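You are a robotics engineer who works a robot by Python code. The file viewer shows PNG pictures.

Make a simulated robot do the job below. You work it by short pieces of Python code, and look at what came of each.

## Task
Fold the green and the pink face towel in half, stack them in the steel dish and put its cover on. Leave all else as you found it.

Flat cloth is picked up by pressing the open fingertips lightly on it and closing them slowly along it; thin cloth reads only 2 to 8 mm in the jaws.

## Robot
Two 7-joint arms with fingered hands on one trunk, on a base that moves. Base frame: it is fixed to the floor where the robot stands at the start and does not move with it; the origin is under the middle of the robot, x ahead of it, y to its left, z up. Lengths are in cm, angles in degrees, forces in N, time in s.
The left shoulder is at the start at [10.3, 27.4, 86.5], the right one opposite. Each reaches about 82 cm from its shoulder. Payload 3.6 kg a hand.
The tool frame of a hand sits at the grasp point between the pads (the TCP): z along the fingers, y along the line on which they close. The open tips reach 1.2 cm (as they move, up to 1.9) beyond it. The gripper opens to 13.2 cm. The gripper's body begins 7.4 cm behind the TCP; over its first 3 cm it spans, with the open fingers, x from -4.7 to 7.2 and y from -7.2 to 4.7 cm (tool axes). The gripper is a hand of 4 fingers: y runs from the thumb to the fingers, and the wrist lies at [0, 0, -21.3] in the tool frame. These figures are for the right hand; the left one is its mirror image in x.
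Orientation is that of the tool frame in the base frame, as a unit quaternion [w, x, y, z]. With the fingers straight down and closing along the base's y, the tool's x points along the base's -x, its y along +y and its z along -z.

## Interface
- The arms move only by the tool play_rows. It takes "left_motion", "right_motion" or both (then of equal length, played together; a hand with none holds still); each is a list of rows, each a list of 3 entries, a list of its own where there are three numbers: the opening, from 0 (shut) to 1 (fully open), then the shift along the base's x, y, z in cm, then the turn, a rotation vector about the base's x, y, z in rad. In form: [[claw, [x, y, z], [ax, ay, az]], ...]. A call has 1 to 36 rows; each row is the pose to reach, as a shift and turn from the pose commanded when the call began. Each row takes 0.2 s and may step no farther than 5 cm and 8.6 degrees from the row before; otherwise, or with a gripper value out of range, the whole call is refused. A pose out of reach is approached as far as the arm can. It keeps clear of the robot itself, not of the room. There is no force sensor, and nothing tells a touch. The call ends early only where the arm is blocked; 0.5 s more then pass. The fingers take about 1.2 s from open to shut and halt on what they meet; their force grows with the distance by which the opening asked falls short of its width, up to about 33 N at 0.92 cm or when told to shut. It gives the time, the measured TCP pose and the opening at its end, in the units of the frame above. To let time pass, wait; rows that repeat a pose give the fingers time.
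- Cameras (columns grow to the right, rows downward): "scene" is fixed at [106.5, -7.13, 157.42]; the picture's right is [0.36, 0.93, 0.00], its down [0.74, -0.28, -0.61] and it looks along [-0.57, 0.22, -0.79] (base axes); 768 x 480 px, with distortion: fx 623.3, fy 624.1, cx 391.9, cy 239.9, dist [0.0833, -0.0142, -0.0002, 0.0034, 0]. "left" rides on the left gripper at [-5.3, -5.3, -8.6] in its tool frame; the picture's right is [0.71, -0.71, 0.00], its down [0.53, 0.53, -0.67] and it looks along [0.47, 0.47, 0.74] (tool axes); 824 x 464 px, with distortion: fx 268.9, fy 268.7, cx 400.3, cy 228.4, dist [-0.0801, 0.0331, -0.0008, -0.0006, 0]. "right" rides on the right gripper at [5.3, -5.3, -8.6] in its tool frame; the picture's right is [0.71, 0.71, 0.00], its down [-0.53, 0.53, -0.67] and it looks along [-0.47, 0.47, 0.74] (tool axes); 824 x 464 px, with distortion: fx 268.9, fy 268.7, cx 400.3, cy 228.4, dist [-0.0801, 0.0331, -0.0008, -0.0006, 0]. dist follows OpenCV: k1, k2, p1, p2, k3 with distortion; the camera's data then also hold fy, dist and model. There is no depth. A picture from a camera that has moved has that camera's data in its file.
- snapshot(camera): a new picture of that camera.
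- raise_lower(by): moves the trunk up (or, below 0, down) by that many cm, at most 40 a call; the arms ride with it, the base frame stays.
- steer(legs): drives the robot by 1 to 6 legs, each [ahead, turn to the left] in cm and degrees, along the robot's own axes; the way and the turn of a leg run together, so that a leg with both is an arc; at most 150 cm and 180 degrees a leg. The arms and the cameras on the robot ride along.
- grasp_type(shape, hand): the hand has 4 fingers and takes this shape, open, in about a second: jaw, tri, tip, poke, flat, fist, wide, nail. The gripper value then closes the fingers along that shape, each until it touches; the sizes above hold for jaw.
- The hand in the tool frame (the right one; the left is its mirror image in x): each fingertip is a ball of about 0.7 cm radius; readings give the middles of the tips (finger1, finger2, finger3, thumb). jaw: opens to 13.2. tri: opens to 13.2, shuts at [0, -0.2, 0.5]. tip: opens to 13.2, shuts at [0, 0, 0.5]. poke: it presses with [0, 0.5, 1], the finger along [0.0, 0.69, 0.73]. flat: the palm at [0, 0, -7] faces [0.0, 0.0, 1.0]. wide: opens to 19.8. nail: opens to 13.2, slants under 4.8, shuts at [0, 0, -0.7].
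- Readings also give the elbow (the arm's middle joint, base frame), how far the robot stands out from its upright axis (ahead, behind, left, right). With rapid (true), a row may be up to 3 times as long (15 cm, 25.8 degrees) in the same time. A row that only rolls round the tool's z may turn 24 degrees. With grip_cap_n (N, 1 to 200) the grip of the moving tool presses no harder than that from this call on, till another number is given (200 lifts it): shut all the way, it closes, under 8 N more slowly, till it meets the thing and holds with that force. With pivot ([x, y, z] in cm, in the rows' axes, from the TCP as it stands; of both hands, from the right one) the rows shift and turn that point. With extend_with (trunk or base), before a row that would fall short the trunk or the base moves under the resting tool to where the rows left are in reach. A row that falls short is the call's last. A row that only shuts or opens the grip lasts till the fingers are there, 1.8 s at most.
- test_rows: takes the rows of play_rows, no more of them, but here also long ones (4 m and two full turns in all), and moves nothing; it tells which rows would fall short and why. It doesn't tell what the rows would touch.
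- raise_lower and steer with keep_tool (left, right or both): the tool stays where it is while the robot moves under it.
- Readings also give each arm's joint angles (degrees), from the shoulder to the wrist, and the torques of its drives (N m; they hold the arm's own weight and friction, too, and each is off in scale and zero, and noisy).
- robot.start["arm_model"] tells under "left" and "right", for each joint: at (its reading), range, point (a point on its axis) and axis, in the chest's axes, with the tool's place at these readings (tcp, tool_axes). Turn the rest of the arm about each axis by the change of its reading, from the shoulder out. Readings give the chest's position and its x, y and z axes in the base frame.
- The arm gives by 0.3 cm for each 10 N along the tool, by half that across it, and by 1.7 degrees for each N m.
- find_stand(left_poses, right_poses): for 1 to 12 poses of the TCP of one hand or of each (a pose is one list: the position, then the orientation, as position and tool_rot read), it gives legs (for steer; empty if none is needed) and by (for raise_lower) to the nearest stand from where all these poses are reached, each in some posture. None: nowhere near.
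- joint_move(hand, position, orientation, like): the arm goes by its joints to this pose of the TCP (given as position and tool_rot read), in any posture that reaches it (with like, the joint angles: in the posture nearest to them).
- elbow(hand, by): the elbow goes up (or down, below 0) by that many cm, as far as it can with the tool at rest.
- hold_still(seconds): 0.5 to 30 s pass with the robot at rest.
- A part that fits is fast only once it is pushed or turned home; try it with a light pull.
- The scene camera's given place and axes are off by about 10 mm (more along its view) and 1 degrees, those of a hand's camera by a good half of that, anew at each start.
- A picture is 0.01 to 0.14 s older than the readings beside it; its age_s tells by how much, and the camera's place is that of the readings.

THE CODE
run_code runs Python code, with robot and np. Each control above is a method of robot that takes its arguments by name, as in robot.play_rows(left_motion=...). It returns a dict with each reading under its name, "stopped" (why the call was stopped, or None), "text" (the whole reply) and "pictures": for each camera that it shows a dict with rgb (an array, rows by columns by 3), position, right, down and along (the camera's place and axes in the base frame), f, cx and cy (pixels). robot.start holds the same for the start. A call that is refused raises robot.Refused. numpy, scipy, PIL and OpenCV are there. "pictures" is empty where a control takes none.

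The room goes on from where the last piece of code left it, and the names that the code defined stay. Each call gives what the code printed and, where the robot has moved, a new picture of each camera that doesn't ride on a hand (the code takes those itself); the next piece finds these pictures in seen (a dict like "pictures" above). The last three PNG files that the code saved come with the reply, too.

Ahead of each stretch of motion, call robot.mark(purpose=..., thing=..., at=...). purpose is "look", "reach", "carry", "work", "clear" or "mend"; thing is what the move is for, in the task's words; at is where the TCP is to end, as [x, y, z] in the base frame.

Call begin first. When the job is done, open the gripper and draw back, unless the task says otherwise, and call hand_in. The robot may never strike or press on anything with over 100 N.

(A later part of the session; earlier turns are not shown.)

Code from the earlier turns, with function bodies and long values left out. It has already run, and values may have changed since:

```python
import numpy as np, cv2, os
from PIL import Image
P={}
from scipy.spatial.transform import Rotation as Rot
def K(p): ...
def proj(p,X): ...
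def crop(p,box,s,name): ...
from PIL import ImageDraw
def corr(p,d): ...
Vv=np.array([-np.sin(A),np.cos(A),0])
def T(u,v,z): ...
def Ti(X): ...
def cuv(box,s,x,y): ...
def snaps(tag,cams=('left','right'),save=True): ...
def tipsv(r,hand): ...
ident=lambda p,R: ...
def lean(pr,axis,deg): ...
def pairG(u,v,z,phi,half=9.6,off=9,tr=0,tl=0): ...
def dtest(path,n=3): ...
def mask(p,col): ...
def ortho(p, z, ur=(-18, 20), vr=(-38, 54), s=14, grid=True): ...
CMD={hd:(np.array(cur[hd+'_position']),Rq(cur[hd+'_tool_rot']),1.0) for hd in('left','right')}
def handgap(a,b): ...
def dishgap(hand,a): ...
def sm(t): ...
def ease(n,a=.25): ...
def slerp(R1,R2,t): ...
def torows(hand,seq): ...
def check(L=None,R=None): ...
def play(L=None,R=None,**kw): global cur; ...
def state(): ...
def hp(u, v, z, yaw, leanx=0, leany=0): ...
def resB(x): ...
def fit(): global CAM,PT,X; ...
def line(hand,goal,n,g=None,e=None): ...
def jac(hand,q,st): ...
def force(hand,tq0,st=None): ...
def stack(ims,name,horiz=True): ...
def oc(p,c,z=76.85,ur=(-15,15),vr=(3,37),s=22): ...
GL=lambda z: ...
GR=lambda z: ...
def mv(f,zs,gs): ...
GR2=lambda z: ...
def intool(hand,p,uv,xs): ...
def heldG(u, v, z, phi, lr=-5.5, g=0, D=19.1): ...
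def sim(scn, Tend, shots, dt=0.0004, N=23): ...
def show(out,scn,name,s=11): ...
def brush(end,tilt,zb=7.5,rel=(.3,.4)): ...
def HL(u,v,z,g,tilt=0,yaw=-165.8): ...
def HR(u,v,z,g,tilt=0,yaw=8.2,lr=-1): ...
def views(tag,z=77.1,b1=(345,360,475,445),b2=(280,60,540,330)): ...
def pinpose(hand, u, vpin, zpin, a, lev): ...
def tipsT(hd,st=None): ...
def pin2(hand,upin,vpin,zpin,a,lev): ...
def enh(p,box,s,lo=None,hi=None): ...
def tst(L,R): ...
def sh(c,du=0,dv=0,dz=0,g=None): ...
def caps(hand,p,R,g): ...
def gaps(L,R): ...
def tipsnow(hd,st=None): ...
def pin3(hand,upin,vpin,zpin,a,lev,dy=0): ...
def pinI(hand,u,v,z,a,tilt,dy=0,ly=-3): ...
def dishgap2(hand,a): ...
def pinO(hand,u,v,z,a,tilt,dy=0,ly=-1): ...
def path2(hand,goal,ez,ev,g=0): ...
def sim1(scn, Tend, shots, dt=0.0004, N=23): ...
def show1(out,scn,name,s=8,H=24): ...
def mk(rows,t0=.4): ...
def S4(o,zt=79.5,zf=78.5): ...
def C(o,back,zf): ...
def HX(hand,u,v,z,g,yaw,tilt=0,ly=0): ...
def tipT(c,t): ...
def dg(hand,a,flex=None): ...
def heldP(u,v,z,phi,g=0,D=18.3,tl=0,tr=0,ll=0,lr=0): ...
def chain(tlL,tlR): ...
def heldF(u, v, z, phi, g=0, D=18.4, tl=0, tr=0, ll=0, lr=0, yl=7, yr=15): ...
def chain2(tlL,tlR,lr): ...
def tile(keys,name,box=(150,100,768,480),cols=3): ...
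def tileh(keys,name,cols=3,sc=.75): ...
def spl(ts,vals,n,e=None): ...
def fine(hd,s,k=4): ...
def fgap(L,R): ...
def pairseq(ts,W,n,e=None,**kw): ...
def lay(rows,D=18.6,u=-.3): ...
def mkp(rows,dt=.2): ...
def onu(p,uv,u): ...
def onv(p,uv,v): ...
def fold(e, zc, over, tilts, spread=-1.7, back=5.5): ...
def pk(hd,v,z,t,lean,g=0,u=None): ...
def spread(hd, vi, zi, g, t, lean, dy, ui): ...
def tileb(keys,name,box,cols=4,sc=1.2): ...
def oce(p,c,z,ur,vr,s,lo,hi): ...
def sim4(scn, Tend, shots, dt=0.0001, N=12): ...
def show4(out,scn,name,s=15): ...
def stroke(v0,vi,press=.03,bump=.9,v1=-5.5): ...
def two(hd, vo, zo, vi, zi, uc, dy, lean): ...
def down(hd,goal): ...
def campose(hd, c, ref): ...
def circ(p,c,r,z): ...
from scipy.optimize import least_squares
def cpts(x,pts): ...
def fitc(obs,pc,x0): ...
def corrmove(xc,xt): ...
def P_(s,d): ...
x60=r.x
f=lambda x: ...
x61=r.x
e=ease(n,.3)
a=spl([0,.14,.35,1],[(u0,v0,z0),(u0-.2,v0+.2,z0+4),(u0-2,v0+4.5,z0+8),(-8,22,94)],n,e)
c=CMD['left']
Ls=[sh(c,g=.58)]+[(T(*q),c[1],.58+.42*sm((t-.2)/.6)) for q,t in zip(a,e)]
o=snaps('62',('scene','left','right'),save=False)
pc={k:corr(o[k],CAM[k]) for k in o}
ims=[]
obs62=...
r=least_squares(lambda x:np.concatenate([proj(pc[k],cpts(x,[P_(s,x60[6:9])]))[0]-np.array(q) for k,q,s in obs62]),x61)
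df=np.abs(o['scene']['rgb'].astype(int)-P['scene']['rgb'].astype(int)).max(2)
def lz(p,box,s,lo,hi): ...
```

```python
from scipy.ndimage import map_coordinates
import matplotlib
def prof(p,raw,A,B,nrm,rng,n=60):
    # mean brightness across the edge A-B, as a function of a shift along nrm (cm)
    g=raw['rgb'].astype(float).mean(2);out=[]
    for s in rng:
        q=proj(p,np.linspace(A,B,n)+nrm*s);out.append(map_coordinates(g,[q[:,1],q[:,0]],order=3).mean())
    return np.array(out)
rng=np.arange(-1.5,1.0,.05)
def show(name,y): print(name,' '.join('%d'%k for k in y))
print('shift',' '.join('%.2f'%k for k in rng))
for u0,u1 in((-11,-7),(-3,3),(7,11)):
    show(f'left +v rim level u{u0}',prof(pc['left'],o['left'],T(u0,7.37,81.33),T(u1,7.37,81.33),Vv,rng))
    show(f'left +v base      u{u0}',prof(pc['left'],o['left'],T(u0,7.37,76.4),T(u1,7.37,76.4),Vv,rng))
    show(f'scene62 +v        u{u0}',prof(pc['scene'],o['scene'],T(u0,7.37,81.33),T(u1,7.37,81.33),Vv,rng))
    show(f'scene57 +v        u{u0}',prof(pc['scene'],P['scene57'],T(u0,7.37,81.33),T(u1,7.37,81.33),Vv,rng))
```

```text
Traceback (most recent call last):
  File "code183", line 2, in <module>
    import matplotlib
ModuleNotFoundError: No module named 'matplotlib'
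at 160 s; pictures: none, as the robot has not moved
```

```python
from scipy.ndimage import map_coordinates
def prof(p,raw,A,B,nrm,rng,n=60):
    g=raw['rgb'].astype(float).mean(2);out=[]
    for s in rng:
        q=proj(p,np.linspace(A,B,n)+nrm*s);out.append(map_coordinates(g,[q[:,1],q[:,0]],order=3).mean())
    return np.array(out)
rng=np.arange(-1.6,.81,.08)
def show(name,y): print(f'{name:22s}',' '.join('%4d'%k for k in y))
print(' '*22,' '.join('%4d'%round(k*100) for k in rng))
p57={k:corr(P[k+'57'],CAM[k]) for k in('scene','right')}
for u0,u1 in((-11,-8),(-2,2),(8,11)):
    show(f'left +v rim u{u0}',prof(pc['left'],o['left'],T(u0,7.37,81.33),T(u1,7.37,81.33),Vv,rng))
    show(f'left +v base u{u0}',prof(pc['left'],o['left'],T(u0,7.37,76.5),T(u1,7.37,76.5),Vv,rng))
    show(f'left56 +v rim u{u0}',prof(corr(P['left56'],CAM['left']),P['left56'],T(u0,7.37,81.33),T(u1,7.37,81.33),Vv,rng))
    show(f'left56 +v base u{u0}',prof(corr(P['left56'],CAM['left']),P['left56'],T(u0,7.37,76.5),T(u1,7.37,76.5),Vv,rng))
    show(f'scene62 +v u{u0}',prof(pc['scene'],o['scene'],T(u0,7.37,81.33),T(u1,7.37,81.33),Vv,rng))
    show(f'scene57 +v u{u0}',prof(pc['scene'],P['scene57'],T(u0,7.37,81.33),T(u1,7.37,81.33),Vv,rng))
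for u0,u1 in((-11,-8),(-2,1),(8,11)):
    show(f'scene62 -v u{u0}',prof(pc['scene'],o['scene'],T(u0,-7.53,81.33),T(u1,-7.53,81.33),-Vv,rng))
    show(f'scene57 -v u{u0}',prof(pc['scene'],P['scene57'],T(u0,-7.53,81.33),T(u1,-7.53,81.33),-Vv,rng))
    if u0<5:
        show(f'right62 -v u{u0}',prof(pc['right'],o['right'],T(u0,-7.53,81.33),T(u1,-7.53,81.33),-Vv,rng))
        show(f'right57 -v u{u0}',prof(p57['right'],P['right57'],T(u0,-7.53,81.33),T(u1,-7.53,81.33),-Vv,rng))
```

```text
-160 -152 -144 -136 -128 -120 -112 -104  -96  -88  -80  -72  -64  -56  -48  -40  -32  -24  -16   -8    0    8   16   24   32   40   48   56   64   72   80
left +v rim u-11        181  181  177  174  179  193  204  209  210  209  210  210  211  211  211  212  213  207  183  144  121  129  139  119   84   60   53   55   56   56   56
left +v base u-11        55   55   55   54   54   53   53   52   51   50   49   48   47   47   46   44   43   42   44   55   69   74   65   54   49   51   53   55   56   57   58
left56 +v rim u-11      125  123  121  120  118  116  115  115  115  115  115  114  114  114  114  114  114  114  115  122  138  152  149  122   88   66   62   63   63   63   63
left56 +v base u-11      46   46   46   45   45   44   43   43   42   42   41   40   39   39   38   37   37   35   35   44   62   74   64   46   39   41   43   45   47   48   50
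scene62 +v u-11          55   55   55   56   53   46   61  118  184  206  193  183  184  184  184  183  183  183  185  192  185  142   82   50   52   59   61   61   61   61   61
scene57 +v u-11          60   61   61   63   65   66   66   67   70   73   75   76   77   78   77   70   70  106  174  206  160   87   53   56   62   64   64   65   65   65   65
left +v rim u-2         195  195  194  190  183  176  172  171  171  171  171  171  171  171  170  171  174  176  169  148  122  104   95   84   70   60   56   57   57   57   57
left +v base u-2         56   55   55   55   54   54   53   52   52   51   50   50   49   48   47   45   44   45   50   61   71   73   65   56   51   51   52   54   55   56   57
left56 +v rim u-2       171  173  175  176  178  180  181  182  183  183  183  184  184  184  185  185  185  185  180  166  150  137  123   99   74   59   55   55   56   55   55
left56 +v base u-2       50   50   50   50   49   49   48   47   47   46   46   45   44   43   43   42   41   40   43   52   63   65   55   46   42   44   46   47   48   49   49
scene62 +v u-2           81   78   76   76   78   74   73  103  160  201  202  192  190  192  191  191  190  190  189  193  201  181  118   60   46   54   58   58   58   58   58
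scene57 +v u-2          151  142  130  115  102   93   87   86   90   97  100  101  102  105  109  109  112  141  191  203  143   71   47   54   59   60   59   59   59   60   60
left +v rim u8          182  181  180  178  174  171  168  166  165  165  165  165  165  165  165  166  167  166  159  145  123  101   85   74   69   66   65   65   65   65   65
left +v base u8          59   59   58   57   57   56   56   55   54   53   52   52   51   50   50   49   48   50   54   60   63   61   55   50   48   48   50   51   51   52   53
left56 +v rim u8        173  174  175  176  177  178  178  178  177  176  173  171  168  165  163  159  154  149  145  142  138  130  114   95   79   71   68   69   69   69   69
left56 +v base u8        54   53   53   52   52   51   51   51   51   50   50   49   49   48   47   46   45   45   46   50   52   51   47   43   42   43   44   45   46   47   48
scene62 +v u8            85   81   83   84   83   78   70   74  115  179  209  201  196  197  197  197  197  197  197  197  203  206  165   91   50   53   60   61   61   61   62
scene57 +v u8           107  105  105  104  103  101   99   97   95   95   99  104  109  112  115  113  116  149  200  200  127   60   48   57   61   61   61   61   61   61   61
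scene62 -v u-11         125  127  128  128  130  134  122   95  113  185  232  234  230  230  230  229  229  230  230  231  236  222  157   77   45   50   53   48   48   51   50
scene57 -v u-11          77   77   76   76   76   78   78   77   77   78   78   76   74   76   77   68   64  112  196  211  129   51   37   48   51   49   47   45   47   49   48
right62 -v u-11         156  153  132  134  209  234  226  226  226  227  227  227  228  229  231  231  231  229  204  139  127  117  113  111  109  113  115  118  122  120  118
right57 -v u-11         171  170  169  167  173  182  184  186  188  190  193  197  202  205  207  203  196  239  251  230  160  125  131  130  129  128  126  128  127  126  124
scene62 -v u-2          231  231  230  230  231  234  228  195  180  210  233  232  230  231  231  230  230  231  231  234  235  198  113   52   45   51   49   45   44   44   38
scene57 -v u-2          229  229  229  229  229  229  229  229  230  230  230  230  230  230  230  234  224  193  195  210  150   64   37   46   50   48   47   45   45   43   37
right62 -v u-2          198  198  198  198  198  198  198  197  197  197  196  196  196  195  195  194  194  194  193  192  192  191  190  189  188  187  186  186  185  183  182
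right57 -v u-2          205  205  205  205  205  205  205  204  204  204  203  203  202  202  202  201  200  200  199  198  198  197  196  195  194  193  192  191  190  188  187
scene62 -v u8           231  232  232  231  232  235  217  186  199  230  234  231  232  231  231  231  231  231  232  237  228  163   76   46   52   53   50   48   47   45   41
scene57 -v u8           227  229  230  231  231  232  232  231  231  231  231  231  231  232  231  233  233  208  193  217  180   83   42   49   52   50   48   47   45   43   40
at 160 s; pictures: none, as the robot has not moved
```

Request:
hand_in()

```text
Handed in.
```

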